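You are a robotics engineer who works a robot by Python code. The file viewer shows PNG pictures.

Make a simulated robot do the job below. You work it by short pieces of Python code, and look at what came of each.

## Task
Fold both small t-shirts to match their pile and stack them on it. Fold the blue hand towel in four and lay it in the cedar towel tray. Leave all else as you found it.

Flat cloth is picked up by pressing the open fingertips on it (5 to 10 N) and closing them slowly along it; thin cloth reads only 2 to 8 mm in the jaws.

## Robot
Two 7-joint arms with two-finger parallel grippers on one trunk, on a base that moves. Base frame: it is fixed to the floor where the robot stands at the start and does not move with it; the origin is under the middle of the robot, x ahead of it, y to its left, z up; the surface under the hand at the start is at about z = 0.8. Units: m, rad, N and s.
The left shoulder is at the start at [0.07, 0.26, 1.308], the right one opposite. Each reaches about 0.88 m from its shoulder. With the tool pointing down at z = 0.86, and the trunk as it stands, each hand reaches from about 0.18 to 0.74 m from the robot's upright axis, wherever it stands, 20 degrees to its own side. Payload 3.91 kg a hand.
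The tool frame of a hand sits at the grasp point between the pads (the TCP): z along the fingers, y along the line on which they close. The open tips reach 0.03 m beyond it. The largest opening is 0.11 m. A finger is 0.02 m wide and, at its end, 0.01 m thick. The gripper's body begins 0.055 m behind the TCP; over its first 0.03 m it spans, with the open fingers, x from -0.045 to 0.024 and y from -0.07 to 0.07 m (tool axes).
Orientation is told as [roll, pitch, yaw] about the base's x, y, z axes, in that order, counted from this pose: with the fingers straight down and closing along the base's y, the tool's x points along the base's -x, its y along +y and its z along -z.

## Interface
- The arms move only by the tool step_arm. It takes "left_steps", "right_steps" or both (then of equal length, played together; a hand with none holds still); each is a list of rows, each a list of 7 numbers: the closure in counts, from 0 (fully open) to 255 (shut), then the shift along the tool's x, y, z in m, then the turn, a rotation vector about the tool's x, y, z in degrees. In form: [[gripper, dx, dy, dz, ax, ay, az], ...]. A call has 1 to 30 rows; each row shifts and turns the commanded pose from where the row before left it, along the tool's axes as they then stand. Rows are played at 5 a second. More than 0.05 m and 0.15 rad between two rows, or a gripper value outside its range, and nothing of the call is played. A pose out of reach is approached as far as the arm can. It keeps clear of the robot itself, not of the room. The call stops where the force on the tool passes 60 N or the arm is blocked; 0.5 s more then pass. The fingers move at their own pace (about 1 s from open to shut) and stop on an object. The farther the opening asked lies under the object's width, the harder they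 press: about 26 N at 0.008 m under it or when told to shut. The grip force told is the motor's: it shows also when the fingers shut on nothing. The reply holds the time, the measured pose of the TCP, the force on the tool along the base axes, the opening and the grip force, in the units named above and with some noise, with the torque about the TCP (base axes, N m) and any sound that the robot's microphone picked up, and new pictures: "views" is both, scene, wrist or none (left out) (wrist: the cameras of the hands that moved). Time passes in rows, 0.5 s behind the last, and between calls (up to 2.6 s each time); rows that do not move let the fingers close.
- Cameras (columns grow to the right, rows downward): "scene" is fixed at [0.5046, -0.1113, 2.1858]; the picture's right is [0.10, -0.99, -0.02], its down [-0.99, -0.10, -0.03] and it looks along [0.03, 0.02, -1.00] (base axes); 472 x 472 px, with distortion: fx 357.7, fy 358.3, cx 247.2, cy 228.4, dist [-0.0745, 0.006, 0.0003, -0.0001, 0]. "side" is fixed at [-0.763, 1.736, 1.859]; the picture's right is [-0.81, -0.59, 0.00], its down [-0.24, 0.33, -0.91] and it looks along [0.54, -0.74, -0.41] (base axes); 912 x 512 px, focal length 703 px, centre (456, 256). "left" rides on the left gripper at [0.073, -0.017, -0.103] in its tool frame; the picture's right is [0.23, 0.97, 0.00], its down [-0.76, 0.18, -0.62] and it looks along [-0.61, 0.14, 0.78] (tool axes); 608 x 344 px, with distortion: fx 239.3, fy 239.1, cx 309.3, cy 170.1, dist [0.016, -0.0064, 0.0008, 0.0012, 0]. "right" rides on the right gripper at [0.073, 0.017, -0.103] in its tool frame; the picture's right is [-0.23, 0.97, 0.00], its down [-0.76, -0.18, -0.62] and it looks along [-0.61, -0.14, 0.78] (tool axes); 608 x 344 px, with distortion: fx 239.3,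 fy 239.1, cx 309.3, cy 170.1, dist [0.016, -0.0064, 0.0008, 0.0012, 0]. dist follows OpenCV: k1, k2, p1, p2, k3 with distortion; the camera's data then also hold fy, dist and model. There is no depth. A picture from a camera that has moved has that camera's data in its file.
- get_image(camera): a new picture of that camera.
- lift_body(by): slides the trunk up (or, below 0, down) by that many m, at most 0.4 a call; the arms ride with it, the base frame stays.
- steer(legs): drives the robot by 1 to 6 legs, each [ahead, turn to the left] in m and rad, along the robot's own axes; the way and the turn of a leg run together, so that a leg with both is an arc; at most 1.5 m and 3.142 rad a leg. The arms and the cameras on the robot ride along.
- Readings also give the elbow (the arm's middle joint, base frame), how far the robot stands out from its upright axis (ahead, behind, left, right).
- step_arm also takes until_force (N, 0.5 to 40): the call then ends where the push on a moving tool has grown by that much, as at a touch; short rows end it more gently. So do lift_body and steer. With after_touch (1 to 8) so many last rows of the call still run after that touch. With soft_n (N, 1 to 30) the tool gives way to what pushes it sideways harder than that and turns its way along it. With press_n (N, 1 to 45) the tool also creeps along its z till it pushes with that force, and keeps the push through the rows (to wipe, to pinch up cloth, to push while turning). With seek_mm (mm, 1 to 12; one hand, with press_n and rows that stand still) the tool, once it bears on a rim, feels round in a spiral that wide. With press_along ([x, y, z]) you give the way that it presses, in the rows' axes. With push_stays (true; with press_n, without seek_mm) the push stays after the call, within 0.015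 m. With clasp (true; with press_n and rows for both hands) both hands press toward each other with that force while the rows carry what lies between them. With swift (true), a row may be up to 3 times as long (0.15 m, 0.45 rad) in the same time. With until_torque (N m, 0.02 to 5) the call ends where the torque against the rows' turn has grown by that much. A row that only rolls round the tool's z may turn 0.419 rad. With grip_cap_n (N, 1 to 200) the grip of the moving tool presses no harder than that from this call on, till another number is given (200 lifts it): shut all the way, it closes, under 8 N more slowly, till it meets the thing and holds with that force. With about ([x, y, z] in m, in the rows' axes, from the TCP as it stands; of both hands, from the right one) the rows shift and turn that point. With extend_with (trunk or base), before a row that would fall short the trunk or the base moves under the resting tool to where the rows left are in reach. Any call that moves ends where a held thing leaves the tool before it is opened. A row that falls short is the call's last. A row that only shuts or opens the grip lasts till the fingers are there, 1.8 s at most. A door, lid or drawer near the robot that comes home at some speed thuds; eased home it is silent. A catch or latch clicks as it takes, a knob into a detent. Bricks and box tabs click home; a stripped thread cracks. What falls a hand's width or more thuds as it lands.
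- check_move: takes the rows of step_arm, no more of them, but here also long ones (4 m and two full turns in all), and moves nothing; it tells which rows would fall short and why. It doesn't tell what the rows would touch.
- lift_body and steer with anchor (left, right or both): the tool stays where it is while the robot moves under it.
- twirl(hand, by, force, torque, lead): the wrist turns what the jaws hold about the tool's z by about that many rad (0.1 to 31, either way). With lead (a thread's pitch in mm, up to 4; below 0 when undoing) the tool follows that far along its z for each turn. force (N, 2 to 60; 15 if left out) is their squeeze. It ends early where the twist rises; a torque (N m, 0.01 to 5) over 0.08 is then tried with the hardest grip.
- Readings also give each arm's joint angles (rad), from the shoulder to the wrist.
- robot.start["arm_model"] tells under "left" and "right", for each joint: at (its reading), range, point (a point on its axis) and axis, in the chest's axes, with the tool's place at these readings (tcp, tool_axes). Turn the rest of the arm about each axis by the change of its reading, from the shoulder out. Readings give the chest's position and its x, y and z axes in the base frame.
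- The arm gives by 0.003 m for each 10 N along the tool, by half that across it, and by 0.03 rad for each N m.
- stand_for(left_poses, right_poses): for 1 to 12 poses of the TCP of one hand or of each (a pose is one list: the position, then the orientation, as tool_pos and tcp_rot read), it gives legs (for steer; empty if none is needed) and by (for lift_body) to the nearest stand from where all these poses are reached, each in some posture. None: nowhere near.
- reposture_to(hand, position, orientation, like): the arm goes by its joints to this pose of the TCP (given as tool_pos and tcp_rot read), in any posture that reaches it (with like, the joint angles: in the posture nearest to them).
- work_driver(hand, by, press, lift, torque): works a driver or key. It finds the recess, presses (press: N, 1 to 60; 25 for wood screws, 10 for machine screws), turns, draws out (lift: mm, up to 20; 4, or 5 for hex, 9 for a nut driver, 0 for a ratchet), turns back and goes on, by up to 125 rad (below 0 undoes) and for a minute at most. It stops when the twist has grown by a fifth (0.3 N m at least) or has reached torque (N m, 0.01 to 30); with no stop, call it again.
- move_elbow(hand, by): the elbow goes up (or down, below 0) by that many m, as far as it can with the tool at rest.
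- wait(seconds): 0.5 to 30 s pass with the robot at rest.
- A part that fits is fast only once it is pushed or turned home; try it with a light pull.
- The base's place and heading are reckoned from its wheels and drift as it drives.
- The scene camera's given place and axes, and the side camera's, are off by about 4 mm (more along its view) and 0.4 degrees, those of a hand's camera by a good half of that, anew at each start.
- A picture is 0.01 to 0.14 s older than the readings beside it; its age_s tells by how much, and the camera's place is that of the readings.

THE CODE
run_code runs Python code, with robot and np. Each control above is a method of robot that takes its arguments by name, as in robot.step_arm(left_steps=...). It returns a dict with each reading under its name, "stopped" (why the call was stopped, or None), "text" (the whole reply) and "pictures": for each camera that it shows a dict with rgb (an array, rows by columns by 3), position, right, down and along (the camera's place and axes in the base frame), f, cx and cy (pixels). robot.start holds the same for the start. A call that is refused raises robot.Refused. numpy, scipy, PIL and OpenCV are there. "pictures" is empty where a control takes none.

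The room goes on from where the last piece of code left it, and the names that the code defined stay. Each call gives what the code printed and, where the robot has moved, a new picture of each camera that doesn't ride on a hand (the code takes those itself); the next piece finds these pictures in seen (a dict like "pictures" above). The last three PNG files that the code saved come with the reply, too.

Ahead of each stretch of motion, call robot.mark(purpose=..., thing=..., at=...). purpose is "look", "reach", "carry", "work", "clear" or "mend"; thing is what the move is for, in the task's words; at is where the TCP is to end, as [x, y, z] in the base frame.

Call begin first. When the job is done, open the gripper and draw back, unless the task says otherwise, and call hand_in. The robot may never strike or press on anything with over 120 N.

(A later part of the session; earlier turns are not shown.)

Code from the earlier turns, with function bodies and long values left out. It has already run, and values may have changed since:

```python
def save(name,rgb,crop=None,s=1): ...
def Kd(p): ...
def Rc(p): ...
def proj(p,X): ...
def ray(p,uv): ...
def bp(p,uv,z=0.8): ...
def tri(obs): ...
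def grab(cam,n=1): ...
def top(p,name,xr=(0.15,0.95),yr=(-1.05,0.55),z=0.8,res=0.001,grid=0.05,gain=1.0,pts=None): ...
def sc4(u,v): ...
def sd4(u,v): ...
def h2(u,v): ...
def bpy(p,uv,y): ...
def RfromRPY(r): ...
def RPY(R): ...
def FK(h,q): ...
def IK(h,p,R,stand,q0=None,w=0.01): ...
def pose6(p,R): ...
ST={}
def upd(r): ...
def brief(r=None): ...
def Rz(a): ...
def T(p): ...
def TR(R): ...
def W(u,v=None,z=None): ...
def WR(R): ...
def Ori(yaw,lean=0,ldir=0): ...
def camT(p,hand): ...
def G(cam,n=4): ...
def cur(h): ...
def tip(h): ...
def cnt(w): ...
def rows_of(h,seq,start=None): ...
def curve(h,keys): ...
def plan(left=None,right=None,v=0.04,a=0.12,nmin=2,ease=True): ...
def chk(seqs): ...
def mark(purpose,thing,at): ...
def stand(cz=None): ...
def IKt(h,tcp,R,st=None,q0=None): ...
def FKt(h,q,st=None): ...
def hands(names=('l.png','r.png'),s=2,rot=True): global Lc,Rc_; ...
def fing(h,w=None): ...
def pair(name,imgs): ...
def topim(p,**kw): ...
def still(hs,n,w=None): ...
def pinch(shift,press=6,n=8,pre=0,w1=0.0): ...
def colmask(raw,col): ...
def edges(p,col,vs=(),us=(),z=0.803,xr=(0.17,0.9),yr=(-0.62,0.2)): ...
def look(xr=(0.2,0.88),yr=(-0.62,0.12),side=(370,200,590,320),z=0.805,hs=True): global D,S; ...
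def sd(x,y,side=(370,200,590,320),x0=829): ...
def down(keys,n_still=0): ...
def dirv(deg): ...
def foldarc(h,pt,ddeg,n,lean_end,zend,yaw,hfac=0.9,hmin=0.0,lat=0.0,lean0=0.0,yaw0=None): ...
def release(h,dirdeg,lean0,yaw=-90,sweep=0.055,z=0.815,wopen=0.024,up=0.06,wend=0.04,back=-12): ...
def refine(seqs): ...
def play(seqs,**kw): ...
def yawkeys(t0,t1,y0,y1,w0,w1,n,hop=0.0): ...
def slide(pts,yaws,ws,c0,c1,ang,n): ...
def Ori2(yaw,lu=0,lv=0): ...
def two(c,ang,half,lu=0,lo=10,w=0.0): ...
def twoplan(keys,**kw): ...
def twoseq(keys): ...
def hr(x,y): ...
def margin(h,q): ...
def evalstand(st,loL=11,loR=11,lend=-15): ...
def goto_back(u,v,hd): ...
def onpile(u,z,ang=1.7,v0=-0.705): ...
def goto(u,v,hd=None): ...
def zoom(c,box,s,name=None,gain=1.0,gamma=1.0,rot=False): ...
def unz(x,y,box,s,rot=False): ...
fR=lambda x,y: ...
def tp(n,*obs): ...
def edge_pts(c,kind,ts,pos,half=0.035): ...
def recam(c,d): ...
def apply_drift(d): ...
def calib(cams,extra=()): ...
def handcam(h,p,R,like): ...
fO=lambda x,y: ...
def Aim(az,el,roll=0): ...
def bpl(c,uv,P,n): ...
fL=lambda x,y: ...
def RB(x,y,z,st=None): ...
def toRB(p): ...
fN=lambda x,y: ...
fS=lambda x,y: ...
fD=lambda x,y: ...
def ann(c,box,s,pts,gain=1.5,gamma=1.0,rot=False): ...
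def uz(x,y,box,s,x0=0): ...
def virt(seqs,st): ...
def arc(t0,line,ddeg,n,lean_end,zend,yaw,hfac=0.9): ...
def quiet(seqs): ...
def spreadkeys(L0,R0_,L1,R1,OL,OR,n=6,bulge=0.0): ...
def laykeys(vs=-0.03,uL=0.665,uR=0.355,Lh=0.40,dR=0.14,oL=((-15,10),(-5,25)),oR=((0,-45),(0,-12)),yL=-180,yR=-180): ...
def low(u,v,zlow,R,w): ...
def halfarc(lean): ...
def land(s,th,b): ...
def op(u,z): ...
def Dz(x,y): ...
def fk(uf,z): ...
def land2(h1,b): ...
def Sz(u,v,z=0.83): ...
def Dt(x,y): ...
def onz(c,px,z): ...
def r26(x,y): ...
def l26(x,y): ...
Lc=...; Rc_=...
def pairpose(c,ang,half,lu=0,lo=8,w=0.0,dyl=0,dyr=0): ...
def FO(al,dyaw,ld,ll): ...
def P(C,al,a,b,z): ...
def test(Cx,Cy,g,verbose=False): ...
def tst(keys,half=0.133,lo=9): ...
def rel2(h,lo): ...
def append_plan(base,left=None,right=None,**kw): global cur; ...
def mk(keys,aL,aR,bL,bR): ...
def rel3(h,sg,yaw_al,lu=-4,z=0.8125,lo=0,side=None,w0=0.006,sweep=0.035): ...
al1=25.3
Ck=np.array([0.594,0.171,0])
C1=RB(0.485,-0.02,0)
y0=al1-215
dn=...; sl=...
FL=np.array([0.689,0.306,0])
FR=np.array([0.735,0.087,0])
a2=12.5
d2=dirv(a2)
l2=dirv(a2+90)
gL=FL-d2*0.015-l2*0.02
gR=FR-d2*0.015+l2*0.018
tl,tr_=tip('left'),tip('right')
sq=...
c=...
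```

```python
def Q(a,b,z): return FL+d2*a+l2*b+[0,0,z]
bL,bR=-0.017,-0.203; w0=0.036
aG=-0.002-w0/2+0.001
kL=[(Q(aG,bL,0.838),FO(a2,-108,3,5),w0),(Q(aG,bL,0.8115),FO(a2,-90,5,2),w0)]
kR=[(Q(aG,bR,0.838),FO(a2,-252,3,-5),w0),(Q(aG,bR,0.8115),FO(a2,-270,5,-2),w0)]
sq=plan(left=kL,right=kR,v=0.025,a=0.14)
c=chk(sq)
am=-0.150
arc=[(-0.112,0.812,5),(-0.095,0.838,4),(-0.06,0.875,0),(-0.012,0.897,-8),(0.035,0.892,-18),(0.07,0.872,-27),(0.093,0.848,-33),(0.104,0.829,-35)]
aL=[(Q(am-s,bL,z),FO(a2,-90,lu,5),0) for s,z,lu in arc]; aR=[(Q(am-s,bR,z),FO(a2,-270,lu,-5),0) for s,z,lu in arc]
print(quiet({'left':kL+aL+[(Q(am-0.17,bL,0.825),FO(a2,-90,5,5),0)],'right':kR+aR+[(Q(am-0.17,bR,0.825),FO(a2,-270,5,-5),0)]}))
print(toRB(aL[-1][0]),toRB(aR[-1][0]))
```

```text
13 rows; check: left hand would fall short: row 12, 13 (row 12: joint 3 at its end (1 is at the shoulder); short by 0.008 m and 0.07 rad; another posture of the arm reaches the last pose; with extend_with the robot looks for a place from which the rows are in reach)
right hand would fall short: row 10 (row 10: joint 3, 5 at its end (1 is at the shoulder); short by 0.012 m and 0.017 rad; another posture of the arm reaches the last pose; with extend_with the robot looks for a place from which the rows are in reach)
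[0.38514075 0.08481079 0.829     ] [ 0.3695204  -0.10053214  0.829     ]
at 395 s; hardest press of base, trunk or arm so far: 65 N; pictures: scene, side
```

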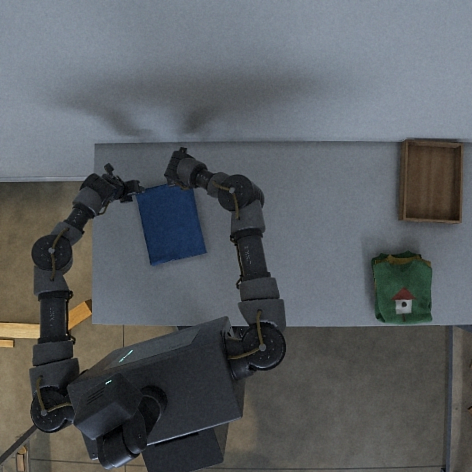

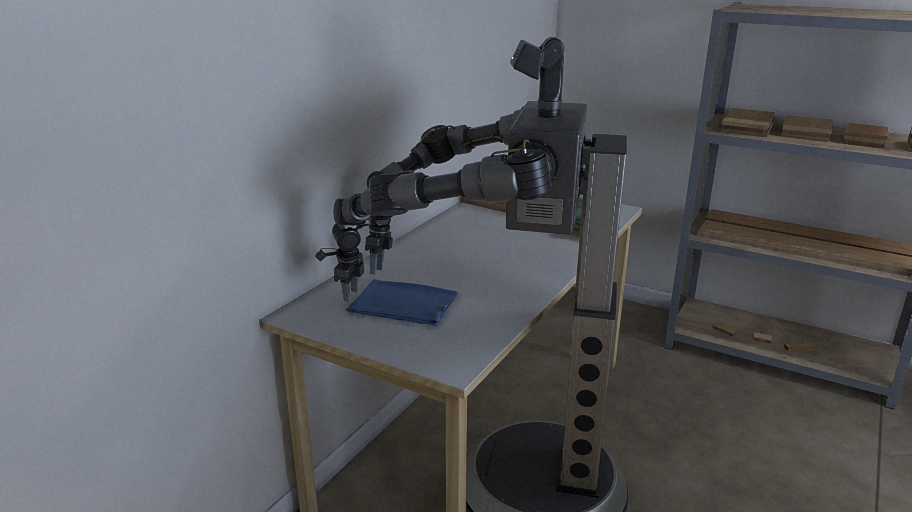

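```python
for lu0,lo0 in((3,2),(4,4),(3.5,5)):
    kL=[(Q(aG,bL,0.838),FO(a2,-108,1,6),w0),(Q(aG,bL,0.8115),FO(a2,-90,lu0,lo0),w0),(Q(aG,bL,0.805),FO(a2,-90,lu0,lo0),w0)]
    kR=[(Q(aG,bR,0.838),FO(a2,-252,1,-6),w0),(Q(aG,bR,0.8115),FO(a2,-270,lu0,-lo0),w0),(Q(aG,bR,0.805),FO(a2,-270,lu0,-lo0),w0)]
    print(lu0,lo0,quiet({'left':kL,'right':kR})[:200])
for le,lo in((-30,5),(-30,10),(-35,11),(-27,6)):
    aL=[(Q(am-s,bL,z),FO(a2,-90,lu*le/-35 if lu<0 else 2,lo),0) for s,z,lu in arc]; aR=[(Q(am-s,bR,z),FO(a2,-270,lu*le/-35 if lu<0 else 2,-lo),0) for s,z,lu in arc]
    print(le,lo,quiet({'left':aL+[(Q(am-0.17,bL,0.825),FO(a2,-90,5,5),0)],'right':aR+[(Q(am-0.17,bR,0.825),FO(a2,-270,5,-5),0)]})[:200])
```

```text
3 2 every row is in reach
4 4 every row is in reach
3.5 5 every row is in reach
-30 5 every row is in reach
-30 10 every row is in reach
-35 11 every row is in reach
-27 6 every row is in reach
at 395 s; hardest press of base, trunk or arm so far: 65 N; pictures: scene, side
```

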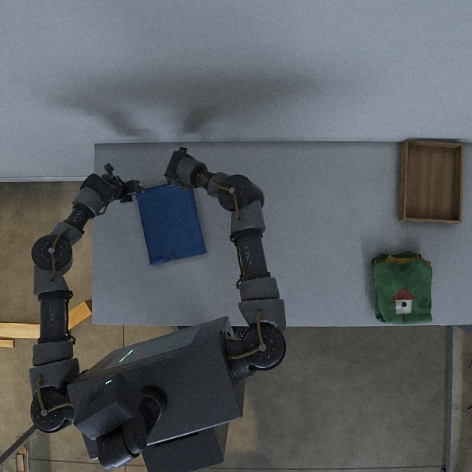

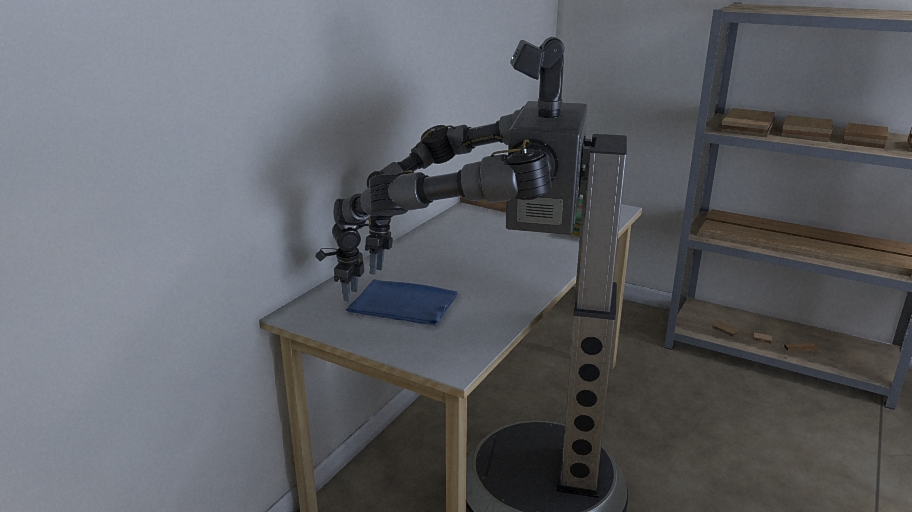

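```python
wL,wR=0.036,0.038; aLg,aRg=-0.026,-0.022
kL=[(Q(aLg,bL,0.835),FO(a2,-104,1,6),wL),(Q(aLg,bL,0.812),FO(a2,-90,3.5,2.5),wL)]
kR=[(Q(aRg,bR,0.835),FO(a2,-256,1,-6),wR),(Q(aRg,bR,0.812),FO(a2,-270,3.5,-2.5),wR)]
sq=plan(left=kL,right=kR,v=0.02,a=0.14)
c=chk(sq)
if 'every row' in c['text']:
    mark('reach','blue hand towel',Q(-0.024,-0.11,0.837))
    r=play(sq)
    if not r['stopped']:
        r=pinch({'left':-d2*0.014,'right':-d2*0.015},press=5,n=8,pre=3)
S=G('scene',4); D=G('side',6); hands()
zoom(D,(325,262,465,335),8,'a.png',gain=1.9);
```

```text
13 rows; check: every row is in reach
t=398.1 stopped=None
 l T=[0.6689 0.2854 0.8418] rpy=[ -3.4  -2.5 -73.2] F=[-1.   0.2  0.3] w=0.0374 gf=0.1 q=[ 1.22 -0.3  -2.56  0.28 -0.85  0.72  0.93]
 r T=[0.713  0.1026 0.8419] rpy=[  3.3  -2.6 106.9] F=[-0.1  1.6 -4.8] w=0.0371 gf=0.0 q=[ 1.17 -0.01 -1.6   0.47 -1.22 -0.09  0.55]
 base T=[0.102 0.039] hd=16.0 chest z 1.345
 >left joints allow a turn about the tool's z of: [4.014, -2.094]
 >right joints allow a turn about the tool's z of: [5.236, -4.189]
 >hardest press of base, trunk or arm so far: 65 N
 >stops so far: 2
  tip left [0.6675 0.2837 0.8119] err [ 0.0002 -0.     -0.0001]
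  tip right [0.7111 0.1035 0.812 ] err [-0.0004  0.0005 -0.    ]
t=400.9 stopped=None
 l T=[0.655  0.2819 0.8359] rpy=[ -3.5  -2.9 -73.3] F=[ 0.9 -0.4  5. ] w=0.0043 gf=25.7 q=[ 1.22 -0.26 -2.32  0.35 -0.98  0.52  0.78]
 r T=[0.699  0.1002 0.8364] rpy=[  2.9  -2.7 107. ] F=[2.3 3.3 4.8] w=0.0072 gf=9.7 q=[ 1.14  0.05 -1.56  0.64 -1.23 -0.17  0.62]
 base T=[0.102 0.039] hd=16.0 chest z 1.345
 >left joints allow a turn about the tool's z of: [4.014, -2.269]
 >right joints allow a turn about the tool's z of: [5.061, -4.363]
 >hardest press of base, trunk or arm so far: 65 N
 >stops so far: 2
[array([0.6536, 0.2801, 0.806 ]), array([0.6972, 0.1013, 0.8065])]
at 401 s; hardest press of base, trunk or arm so far: 65 N; pictures: scene, side, l.png, r.png, a.png
```

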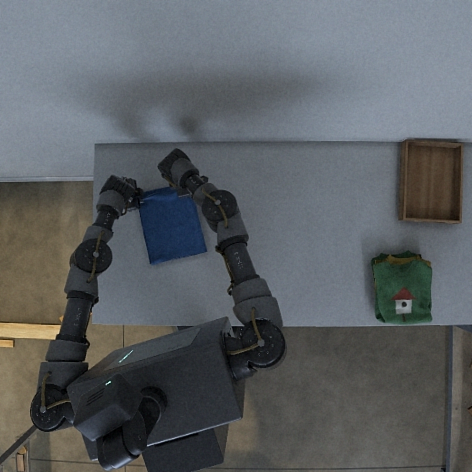

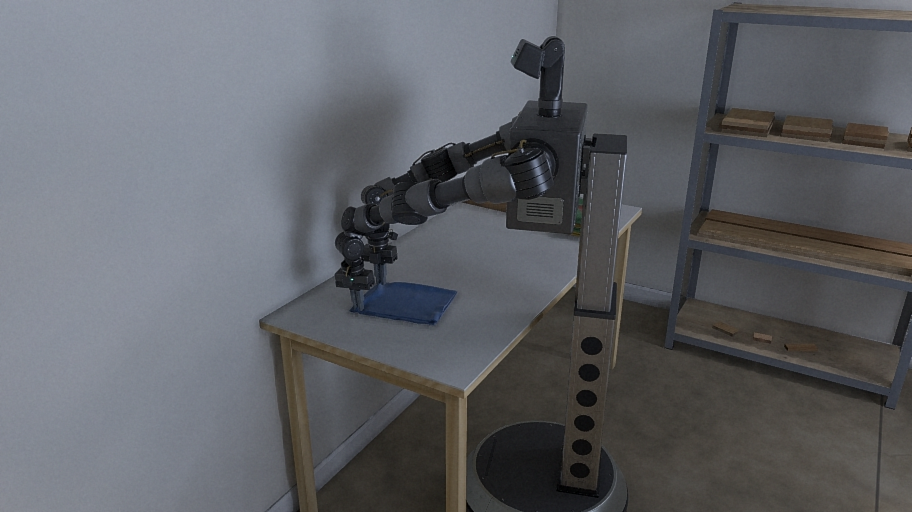

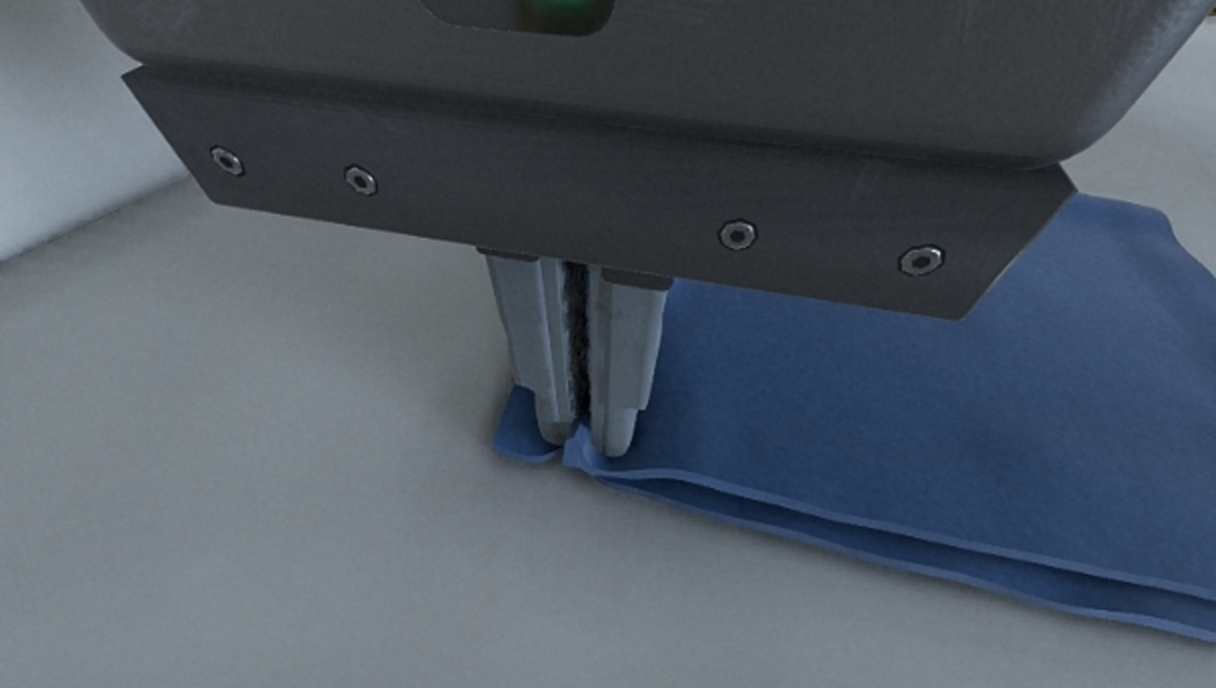

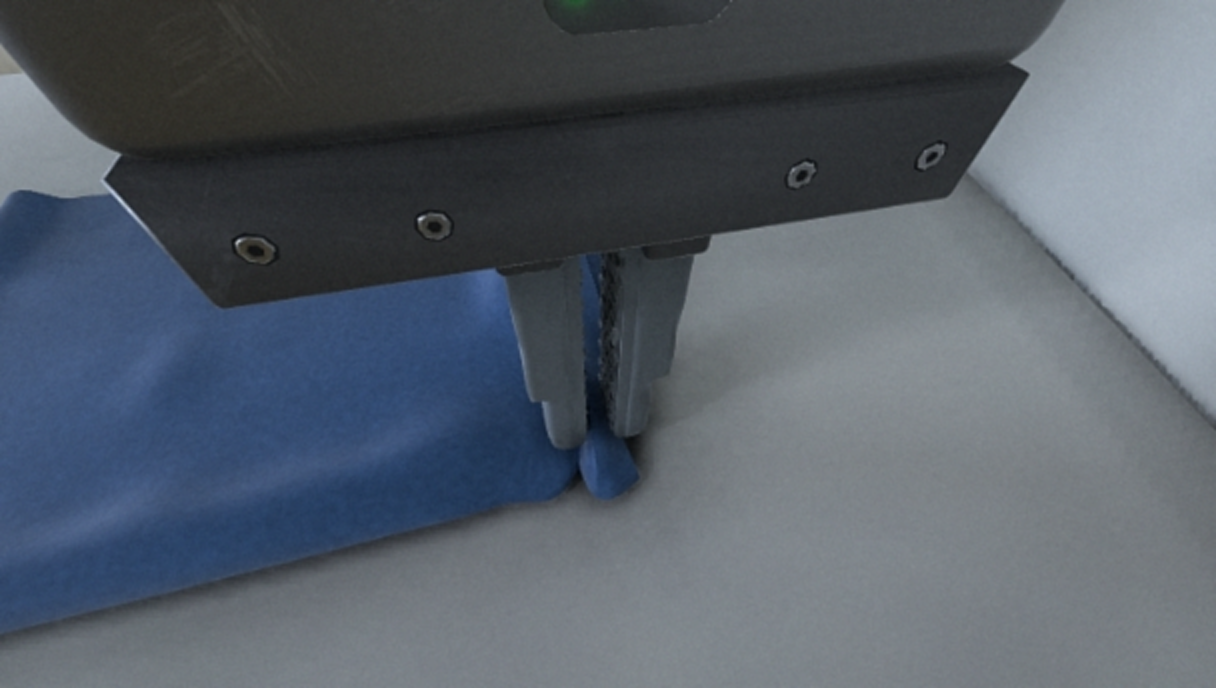

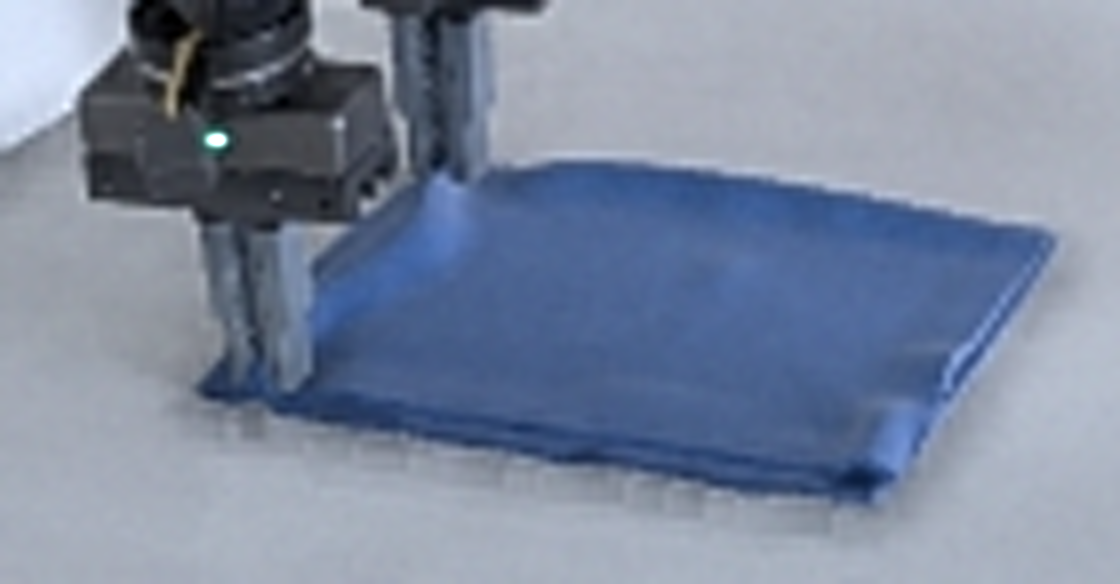

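```python
Lc=G('left',8); Rc_=G('right',8)
zoom(Lc,(240,195,330,255),12,'l.png',gain=2.0,rot=True); zoom(Rc_,(255,195,345,255),12,'r.png',gain=2.0,rot=True)
p=np.ravel(onz(Lc,hr(492,449),0.803)); print((p-FL)@d2,(p-FL)@l2, (tip('left')-FL)@d2)
```

```text
-0.01236651723125667 -0.0011700073169036965 -0.040200882662422326
at 401 s; hardest press of base, trunk or arm so far: 65 N; pictures: l.png, r.png
```

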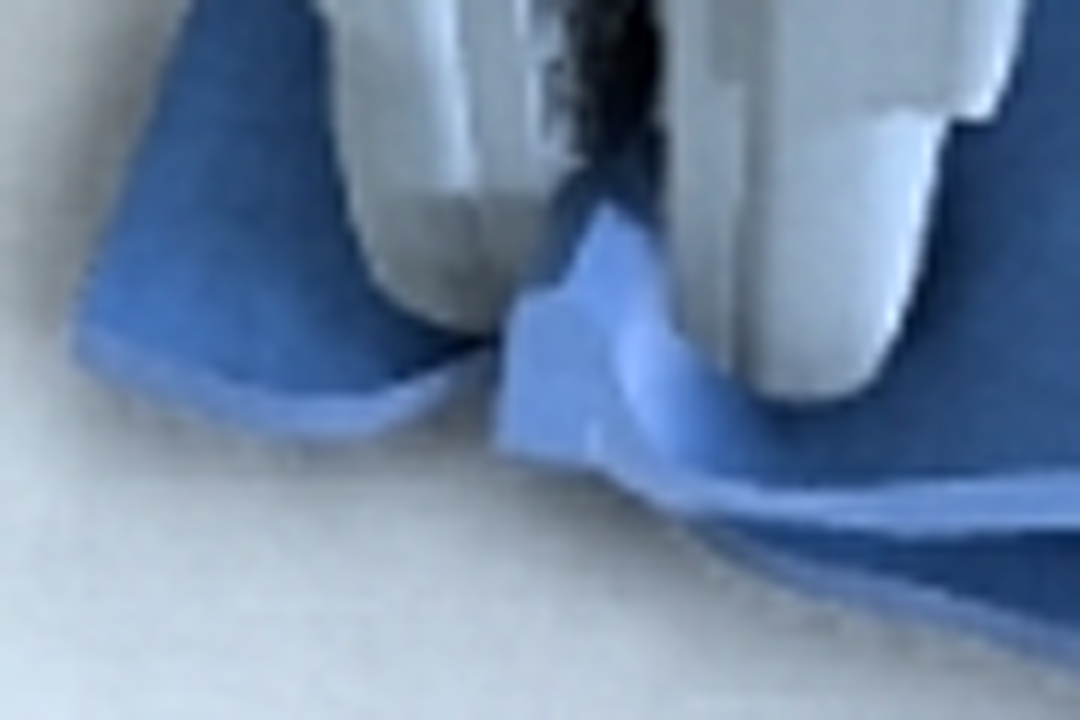

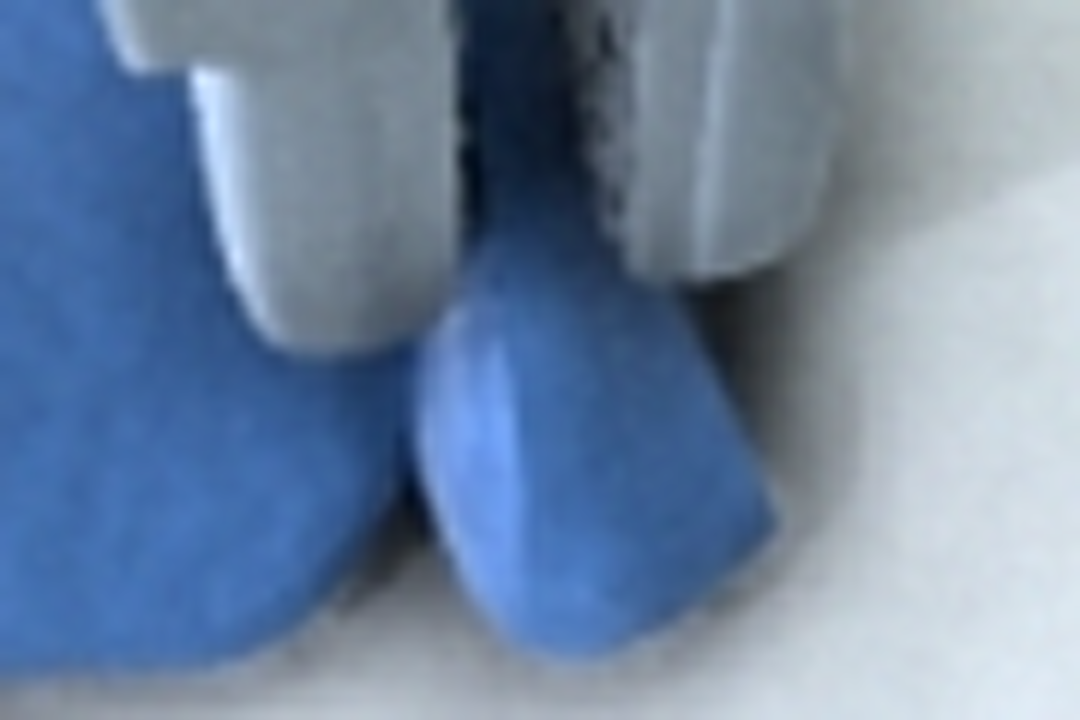

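```python
for lu0,lo0,dy in((5,3,0),(6,3,0),(7,3,0),(6,6,0),(7,6,0),(6,4,20),(6.5,5,25)):
    k=[(Q(-0.03,bL,0.815),FO(a2,-90,3.5,3),0.04),(Q(-0.024,bL,0.805),FO(a2,-90+dy,lu0,lo0),0.044)]
    print(lu0,lo0,dy,quiet({'left':k})[:330])
```

```text
5 3 0 left hand would fall short: row 2 (row 2: joint 3 at its end (1 is at the shoulder); short by 0.008 m and 0.017 rad; another posture of the arm reaches the last pose; with extend_with the robot looks for a place from which the rows are in reach)
6 3 0 left hand would fall short: row 2 (row 2: joint 3 at its end (1 is at the shoulder); short by 0.009 m and 0.035 rad; another posture of the arm reaches the last pose; with extend_with the robot looks for a place from which the rows are in reach)
7 3 0 left hand would fall short: row 2 (row 2: joint 3 at its end (1 is at the shoulder); short by 0.01 m and 0.052 rad; another posture of the arm reaches the last pose; with extend_with the robot looks for a place from which the rows are in reach)
6 6 0 left hand would fall short: row 2 (row 2: joint 3 at its end (1 is at the shoulder); short by 0.008 m and 0.035 rad; another posture of the arm reaches the last pose; with extend_with the robot looks for a place from which the rows are in reach)
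7 6 0 left hand would fall short: row 2 (row 2: joint 3 at its end (1 is at the shoulder); short by 0.009 m and 0.052 rad; another posture of the arm reaches the last pose; with extend_with the robot looks for a place from which the rows are in reach)
6 4 20 left hand would fall short: row 2 (row 2: joint 3 at its end (1 is at the shoulder); short by 0.009 m and 0.227 rad; another posture of the arm reaches the last pose; with extend_with the robot looks for a place from which the rows are in reach)
6.5 5 25 left hand would fall short: row 2 (row 2: joint 3 at its end (1 is at the shoulder); short by 0.01 m and 0.279 rad; another posture of the arm reaches the last pose; with extend_with the robot looks for a place from which the rows are in reach)
at 401 s; hardest press of base, trunk or arm so far: 65 N; pictures: scene, side
```

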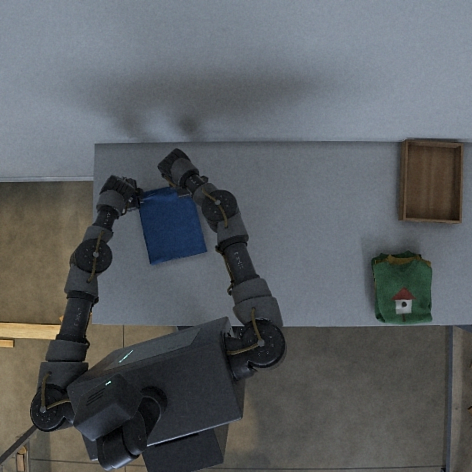

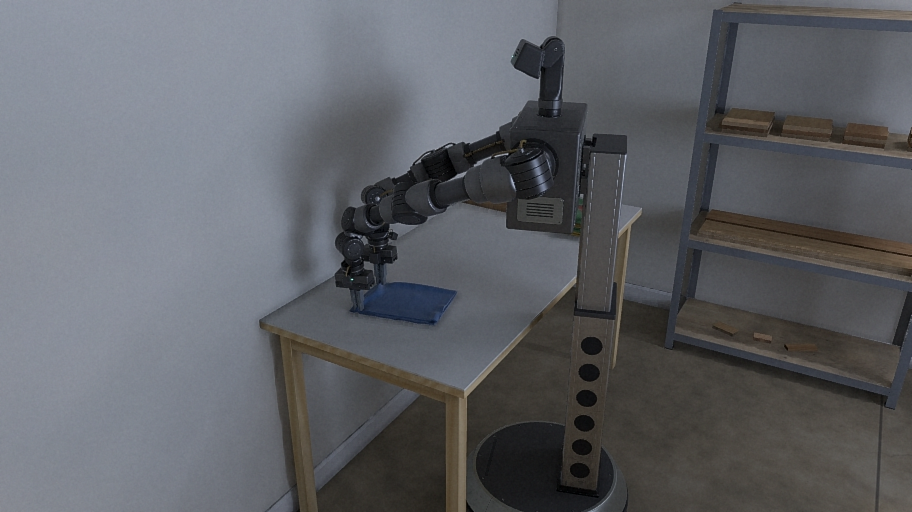

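```python
tl,tr_=tip('left'),tip('right')
sq=plan(left=[(tl-d2*0.007+[0,0,0.025],FO(a2,-90,3,3.5),0)],right=[(tr_-d2*0.007+[0,0,0.025],FO(a2,-270,3,-3.5),0)],v=0.015)
mark('work','blue hand towel',Q(-0.046,-0.11,0.861))
r=play(sq); print(r['stopped'])
D=G('side',6); hands()
zoom(D,(325,262,465,335),8,'a.png',gain=1.9);
```

```text
t=402.1 stopped=None
 l T=[0.6477 0.2807 0.8592] rpy=[ -3.1  -3.4 -72.9] F=[-0.7 -1.   0.1] w=0.0043 gf=25.6 q=[ 1.28 -0.11 -2.02  0.64 -1.09  0.22  0.76]
 r T=[0.6909 0.0978 0.8574] rpy=[  3.5  -3.3 106.5] F=[ 0.   2.9 -4.5] w=0.0043 gf=26.1 q=[ 1.15  0.12 -1.51  0.81 -1.29 -0.22  0.72]
 base T=[0.102 0.039] hd=16.0 chest z 1.345
 >left joints allow a turn about the tool's z of: [4.189, -2.793]
 >right joints allow a turn about the tool's z of: [5.411, -4.363]
 >hardest press of base, trunk or arm so far: 65 N
 >stops so far: 2
  tip left [0.6465 0.2786 0.8293] err [-0.0002  0.0001 -0.0017]
  tip right [0.6888 0.0991 0.8275] err [-0.0016 -0.0007 -0.004 ]
None
at 402 s; hardest press of base, trunk or arm so far: 65 N; pictures: scene, side, l.png, r.png, a.png
```

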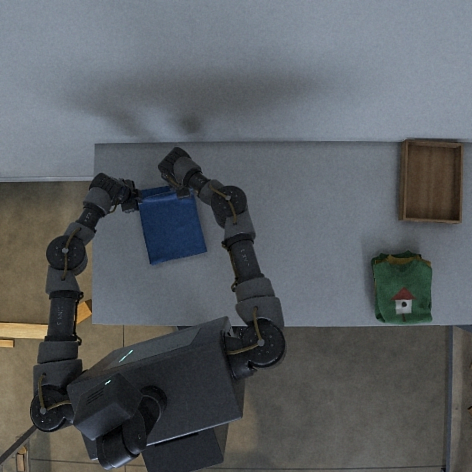

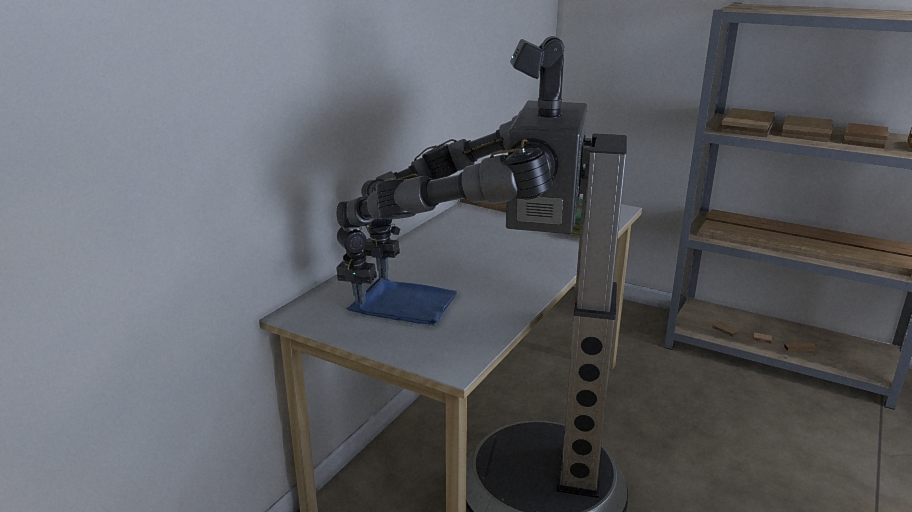

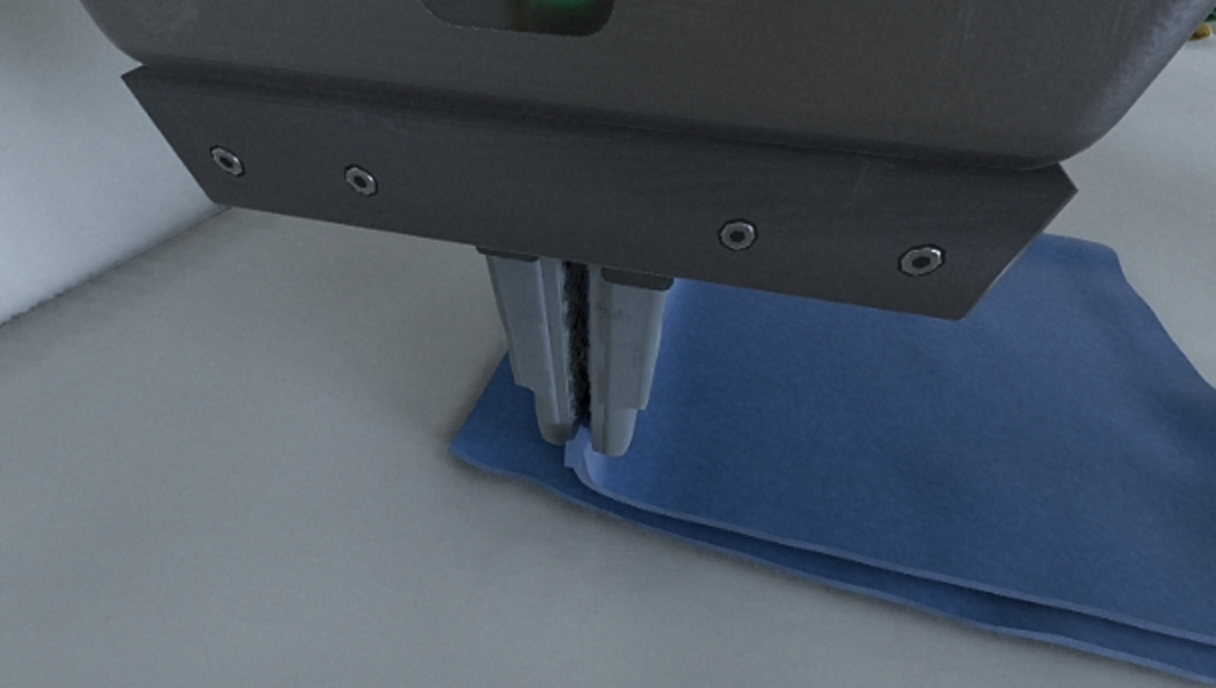

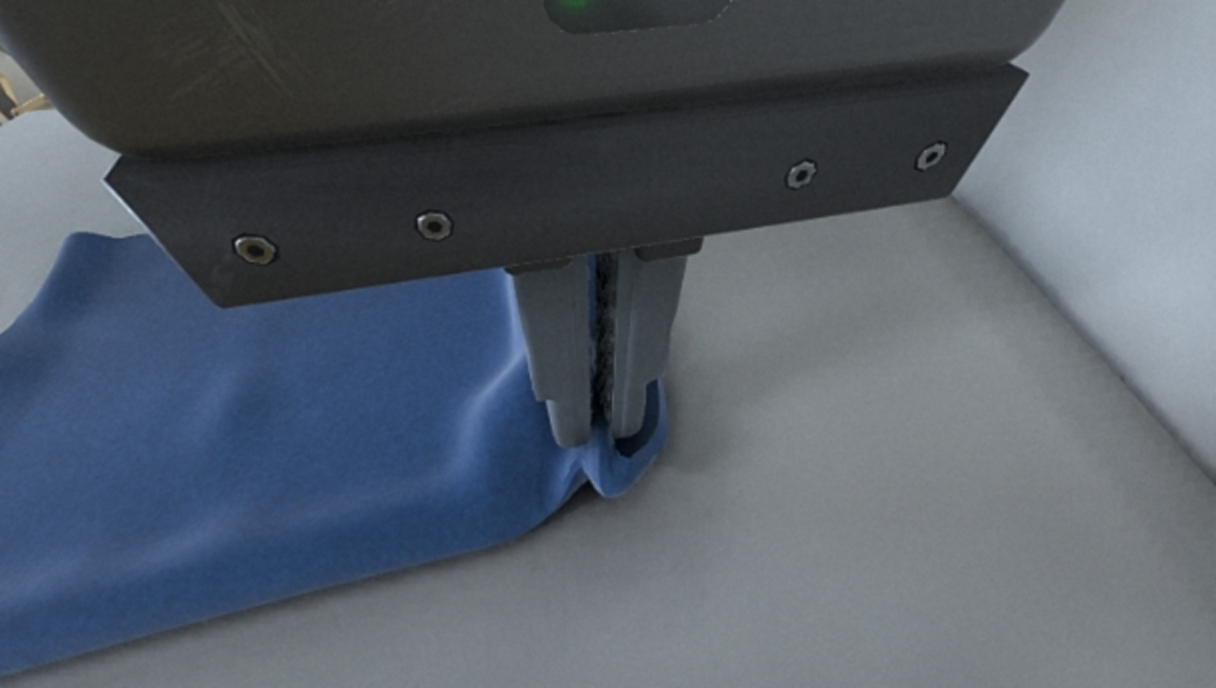

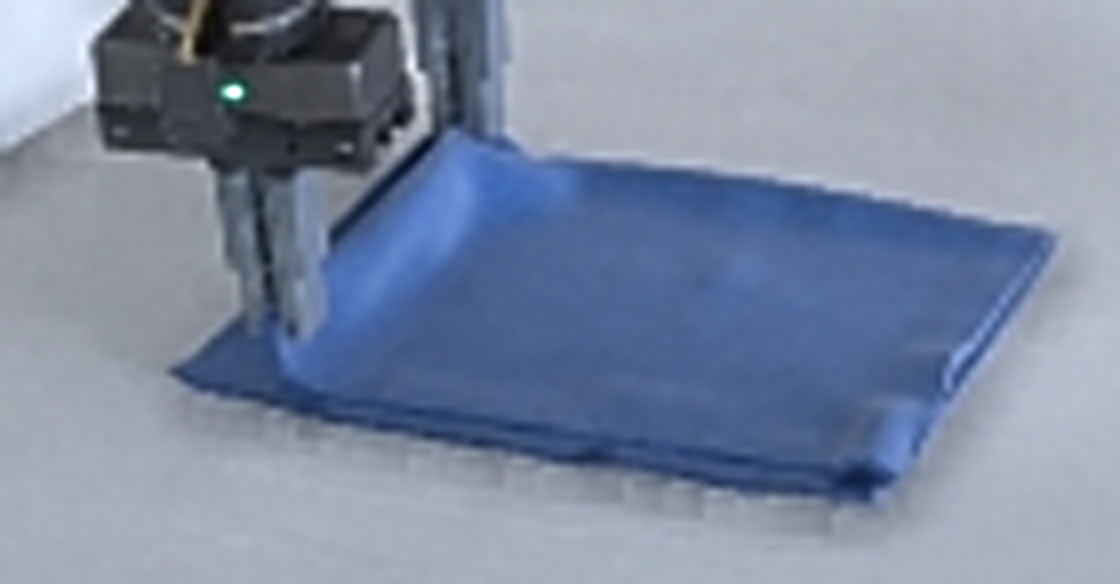

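```python
for z in(0.803,0.808):
    p=np.ravel(onz(Lc,hr(448,449),z)); print(z,(p-FL)@d2,(p-FL)@l2)
    p=np.ravel(onz(Lc,hr(490,385),z)); print(z,(p-FL)@d2,(p-FL)@l2)
print(tri([(Lc,np.array(hr(448,449))),(D,np.array([325+171/8-0.5,262+372/8-0.5]))]))
mark('mend','blue hand towel',tip('left')+[0,0,0.03])
r=upd(robot.lift_body(by=-0.05,anchor='both')); brief(r); print(tip('left'),tip('right'))
Lc=G('left',4)
for z in(0.803,):
    p=np.ravel(onz(Lc,hr(448,449),z)); print(z,(p-FL)@d2,(p-FL)@l2)
k=[(Q(-0.04,bL,0.815),FO(a2,-90,5,3),0.0),(Q(-0.02,bL,0.805),FO(a2,-90,7.5,2.5),0.046)]
print(quiet({'left':k})); hands()
```

```text
0.803 0.0020699430487470475 -0.00829569147028708
0.803 -0.0016763618595201204 -0.03872011999298906
0.808 0.00011072128375801024 -0.0059603211279455545
0.808 -0.003515278393029771 -0.03540772882461341
(array([0.69083122, 0.29932926, 0.80624895]), [array([-0.7,  0. ]), array([-0.1, -0. ])])
t=403.5 stopped=None
 l T=[0.6478 0.2804 0.8599] rpy=[ -3.1  -3.4 -72.8] F=[-0.8 -0.4 -0.1] w=0.0043 gf=26.0 q=[ 1.37 -0.03 -1.9   0.83 -1.19  0.14  0.83]
 r T=[0.6915 0.0978 0.8572] rpy=[  3.5  -3.4 106.5] F=[ 0.4  2.9 -4.3] w=0.0043 gf=26.6 q=[ 1.22  0.17 -1.45  0.96 -1.4  -0.23  0.83]
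 base T=[0.102 0.039] hd=16.0 chest z 1.294
 >hardest press of base, trunk or arm so far: 65 N
 >stops so far: 2
[0.6466049  0.27831781 0.82999585] [0.68936243 0.09915054 0.8273079 ]
0.803 0.00249699016116936 -0.00895661841528109
left hand would fall short: row 2 (row 2: joint 3 at its end (1 is at the shoulder); short by 0.004 m and 0.0 rad; another posture of the arm reaches the last pose; with extend_with the robot looks for a place from which the rows are in reach)
at 403 s; hardest press of base, trunk or arm so far: 65 N; pictures: scene, side, l.png, r.png
```

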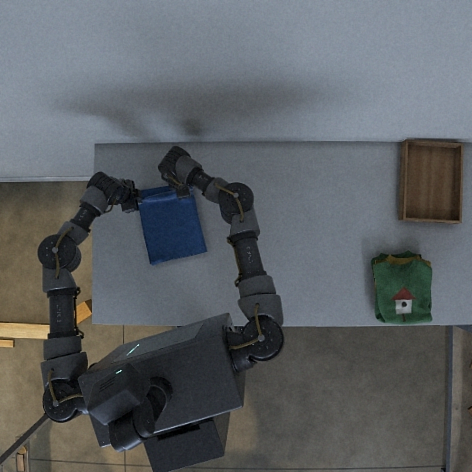

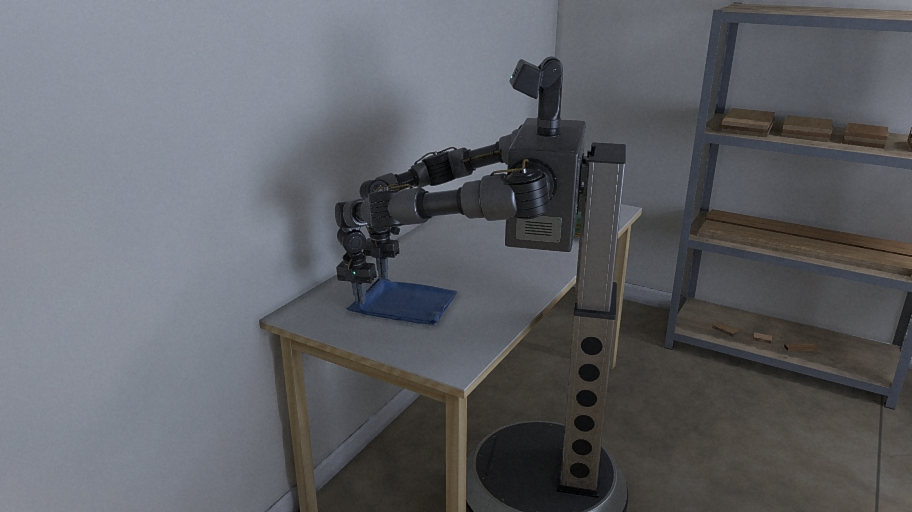

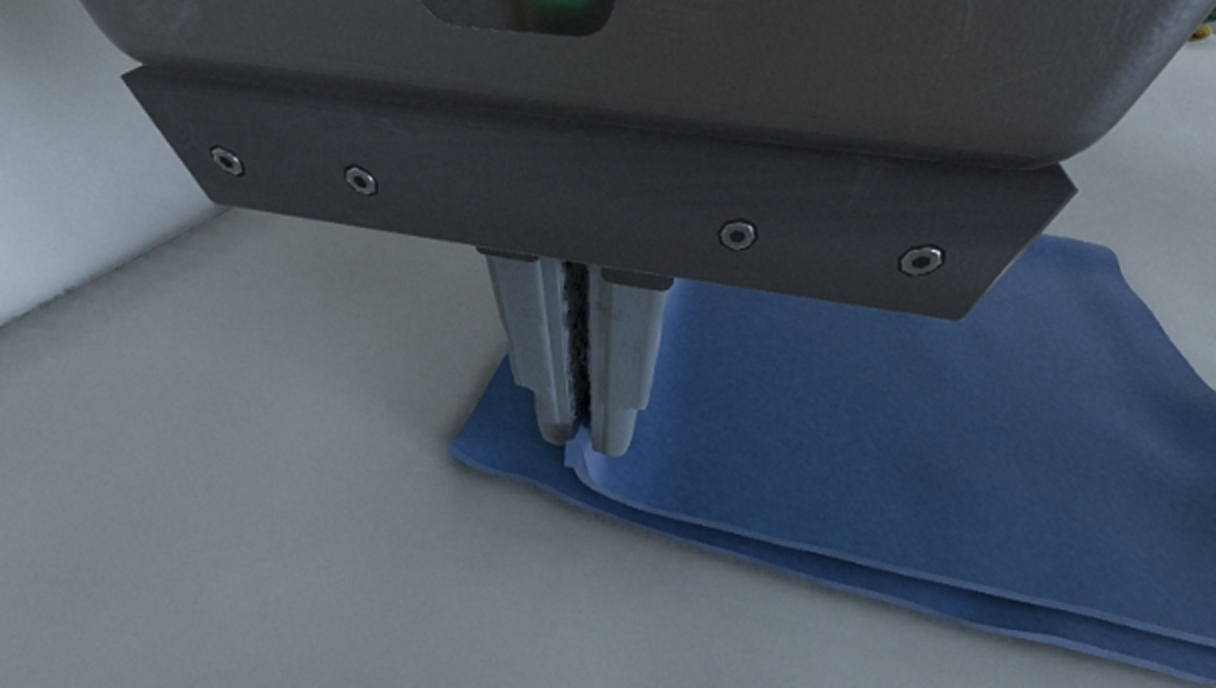

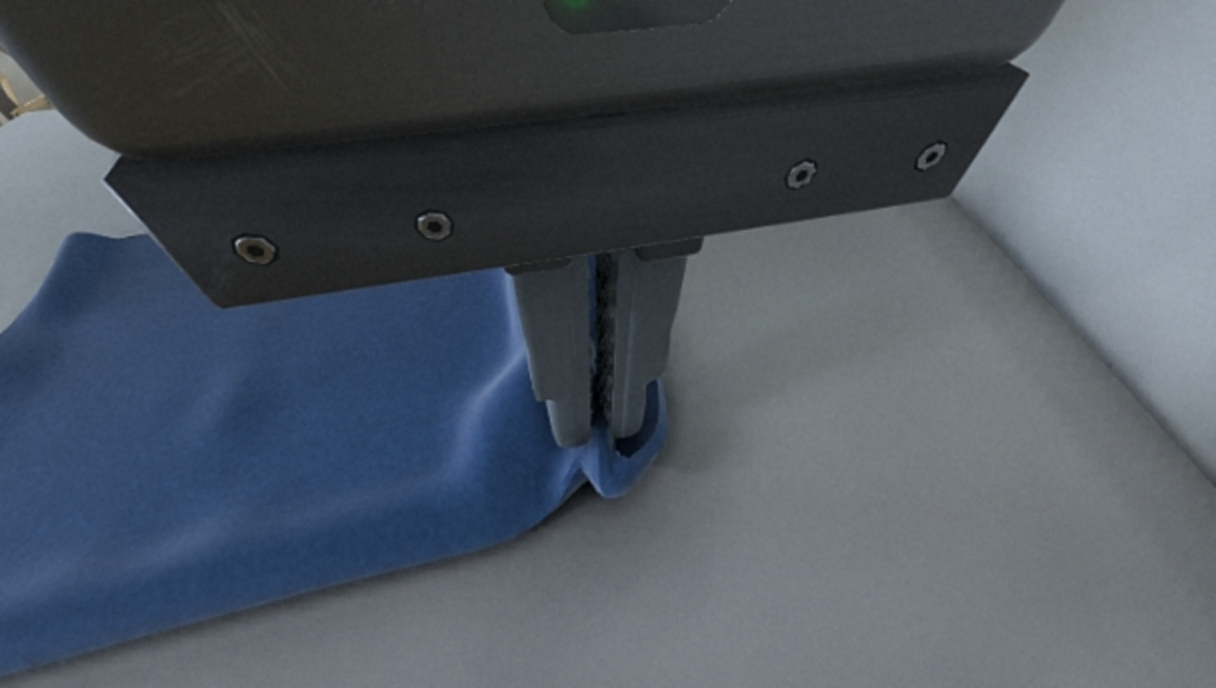

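```python
for tl_ in(7,6.5,6):
    k=[(Q(-0.04,bL,0.815),FO(a2,-90,5,3),0.0),(Q(-0.019,-0.02,0.8045),FO(a2,-90,tl_,3),0.045)]
    t=quiet({'left':k}); print(tl_,t[:120])
    if 'every row' in t: break
sL=[(Q(-0.044,bL,0.823),FO(a2,-90,3.5,3),0.0),(Q(-0.041,bL-0.001,0.816),FO(a2,-90,4,3),0.0),(Q(-0.035,bL-0.002,0.815),FO(a2,-90,4.5,3),0.017),(Q(-0.027,-0.02,0.815),FO(a2,-90,5,3),0.032),
    (Q(-0.019,-0.02,0.8155),FO(a2,-90,5.5,3),0.045),(Q(-0.019,-0.02,0.815),FO(a2,-90,tl_,3),0.045),(Q(-0.019,-0.02,0.811),FO(a2,-90,tl_,3),0.045),(Q(-0.019,-0.02,0.8095),FO(a2,-90,tl_,3),0.045)]
aR0=(tip('right')-FL)@d2; print(aR0)
sR=[(Q(aR0+0.004,bR,0.821),FO(a2,-270,3.5,-3.5),0.0),(Q(-0.038,bR,0.814),FO(a2,-270,3.5,-3.5),0.0)]+[(Q(-0.037,bR,0.812),FO(a2,-270,3.5,-3.5),0.0)]*6
sq={'left':sL,'right':sR}; c=chk(sq)
if 'every row' in c['text']:
    r=play(sq); print(r['stopped']); hands()
```

```text
7 left hand would fall short: row 2 (row 2: joint 3 at its end (1 is at the shoulder); short by 0.003 m and 0.0 rad; anoth
6.5 every row is in reach
-0.04441657625114826
8 rows; check: every row is in reach
t=405.5 stopped=None
 l T=[0.6777 0.2849 0.8386] rpy=[ -6.2  -2.8 -72.9] F=[-1.3  0.1  0.2] w=0.0445 gf=0.1 q=[ 1.33 -0.29 -2.57  0.38 -0.89  0.81  0.96]
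 r T=[0.6986 0.0979 0.8418] rpy=[  3.5  -3.4 107. ] F=[-0.1  1.7 -4.1] w=0.0043 gf=26.0 q=[ 1.23  0.15 -1.55  0.89 -1.33 -0.15  0.79]
 base T=[0.102 0.039] hd=16.0 chest z 1.294
 >left joints allow a turn about the tool's z of: [4.014, -2.094]
 >right joints allow a turn about the tool's z of: [2.269, -4.363]
 >hardest press of base, trunk or arm so far: 65 N
 >stops so far: 2
  tip left [0.6749 0.2828 0.8088] err [ 0.0001  0.0004 -0.0007]
  tip right [0.6965 0.0992 0.8119] err [-0.0003 -0.0006 -0.0001]
None
at 405 s; hardest press of base, trunk or arm so far: 65 N; pictures: scene, side, l.png, r.png
```

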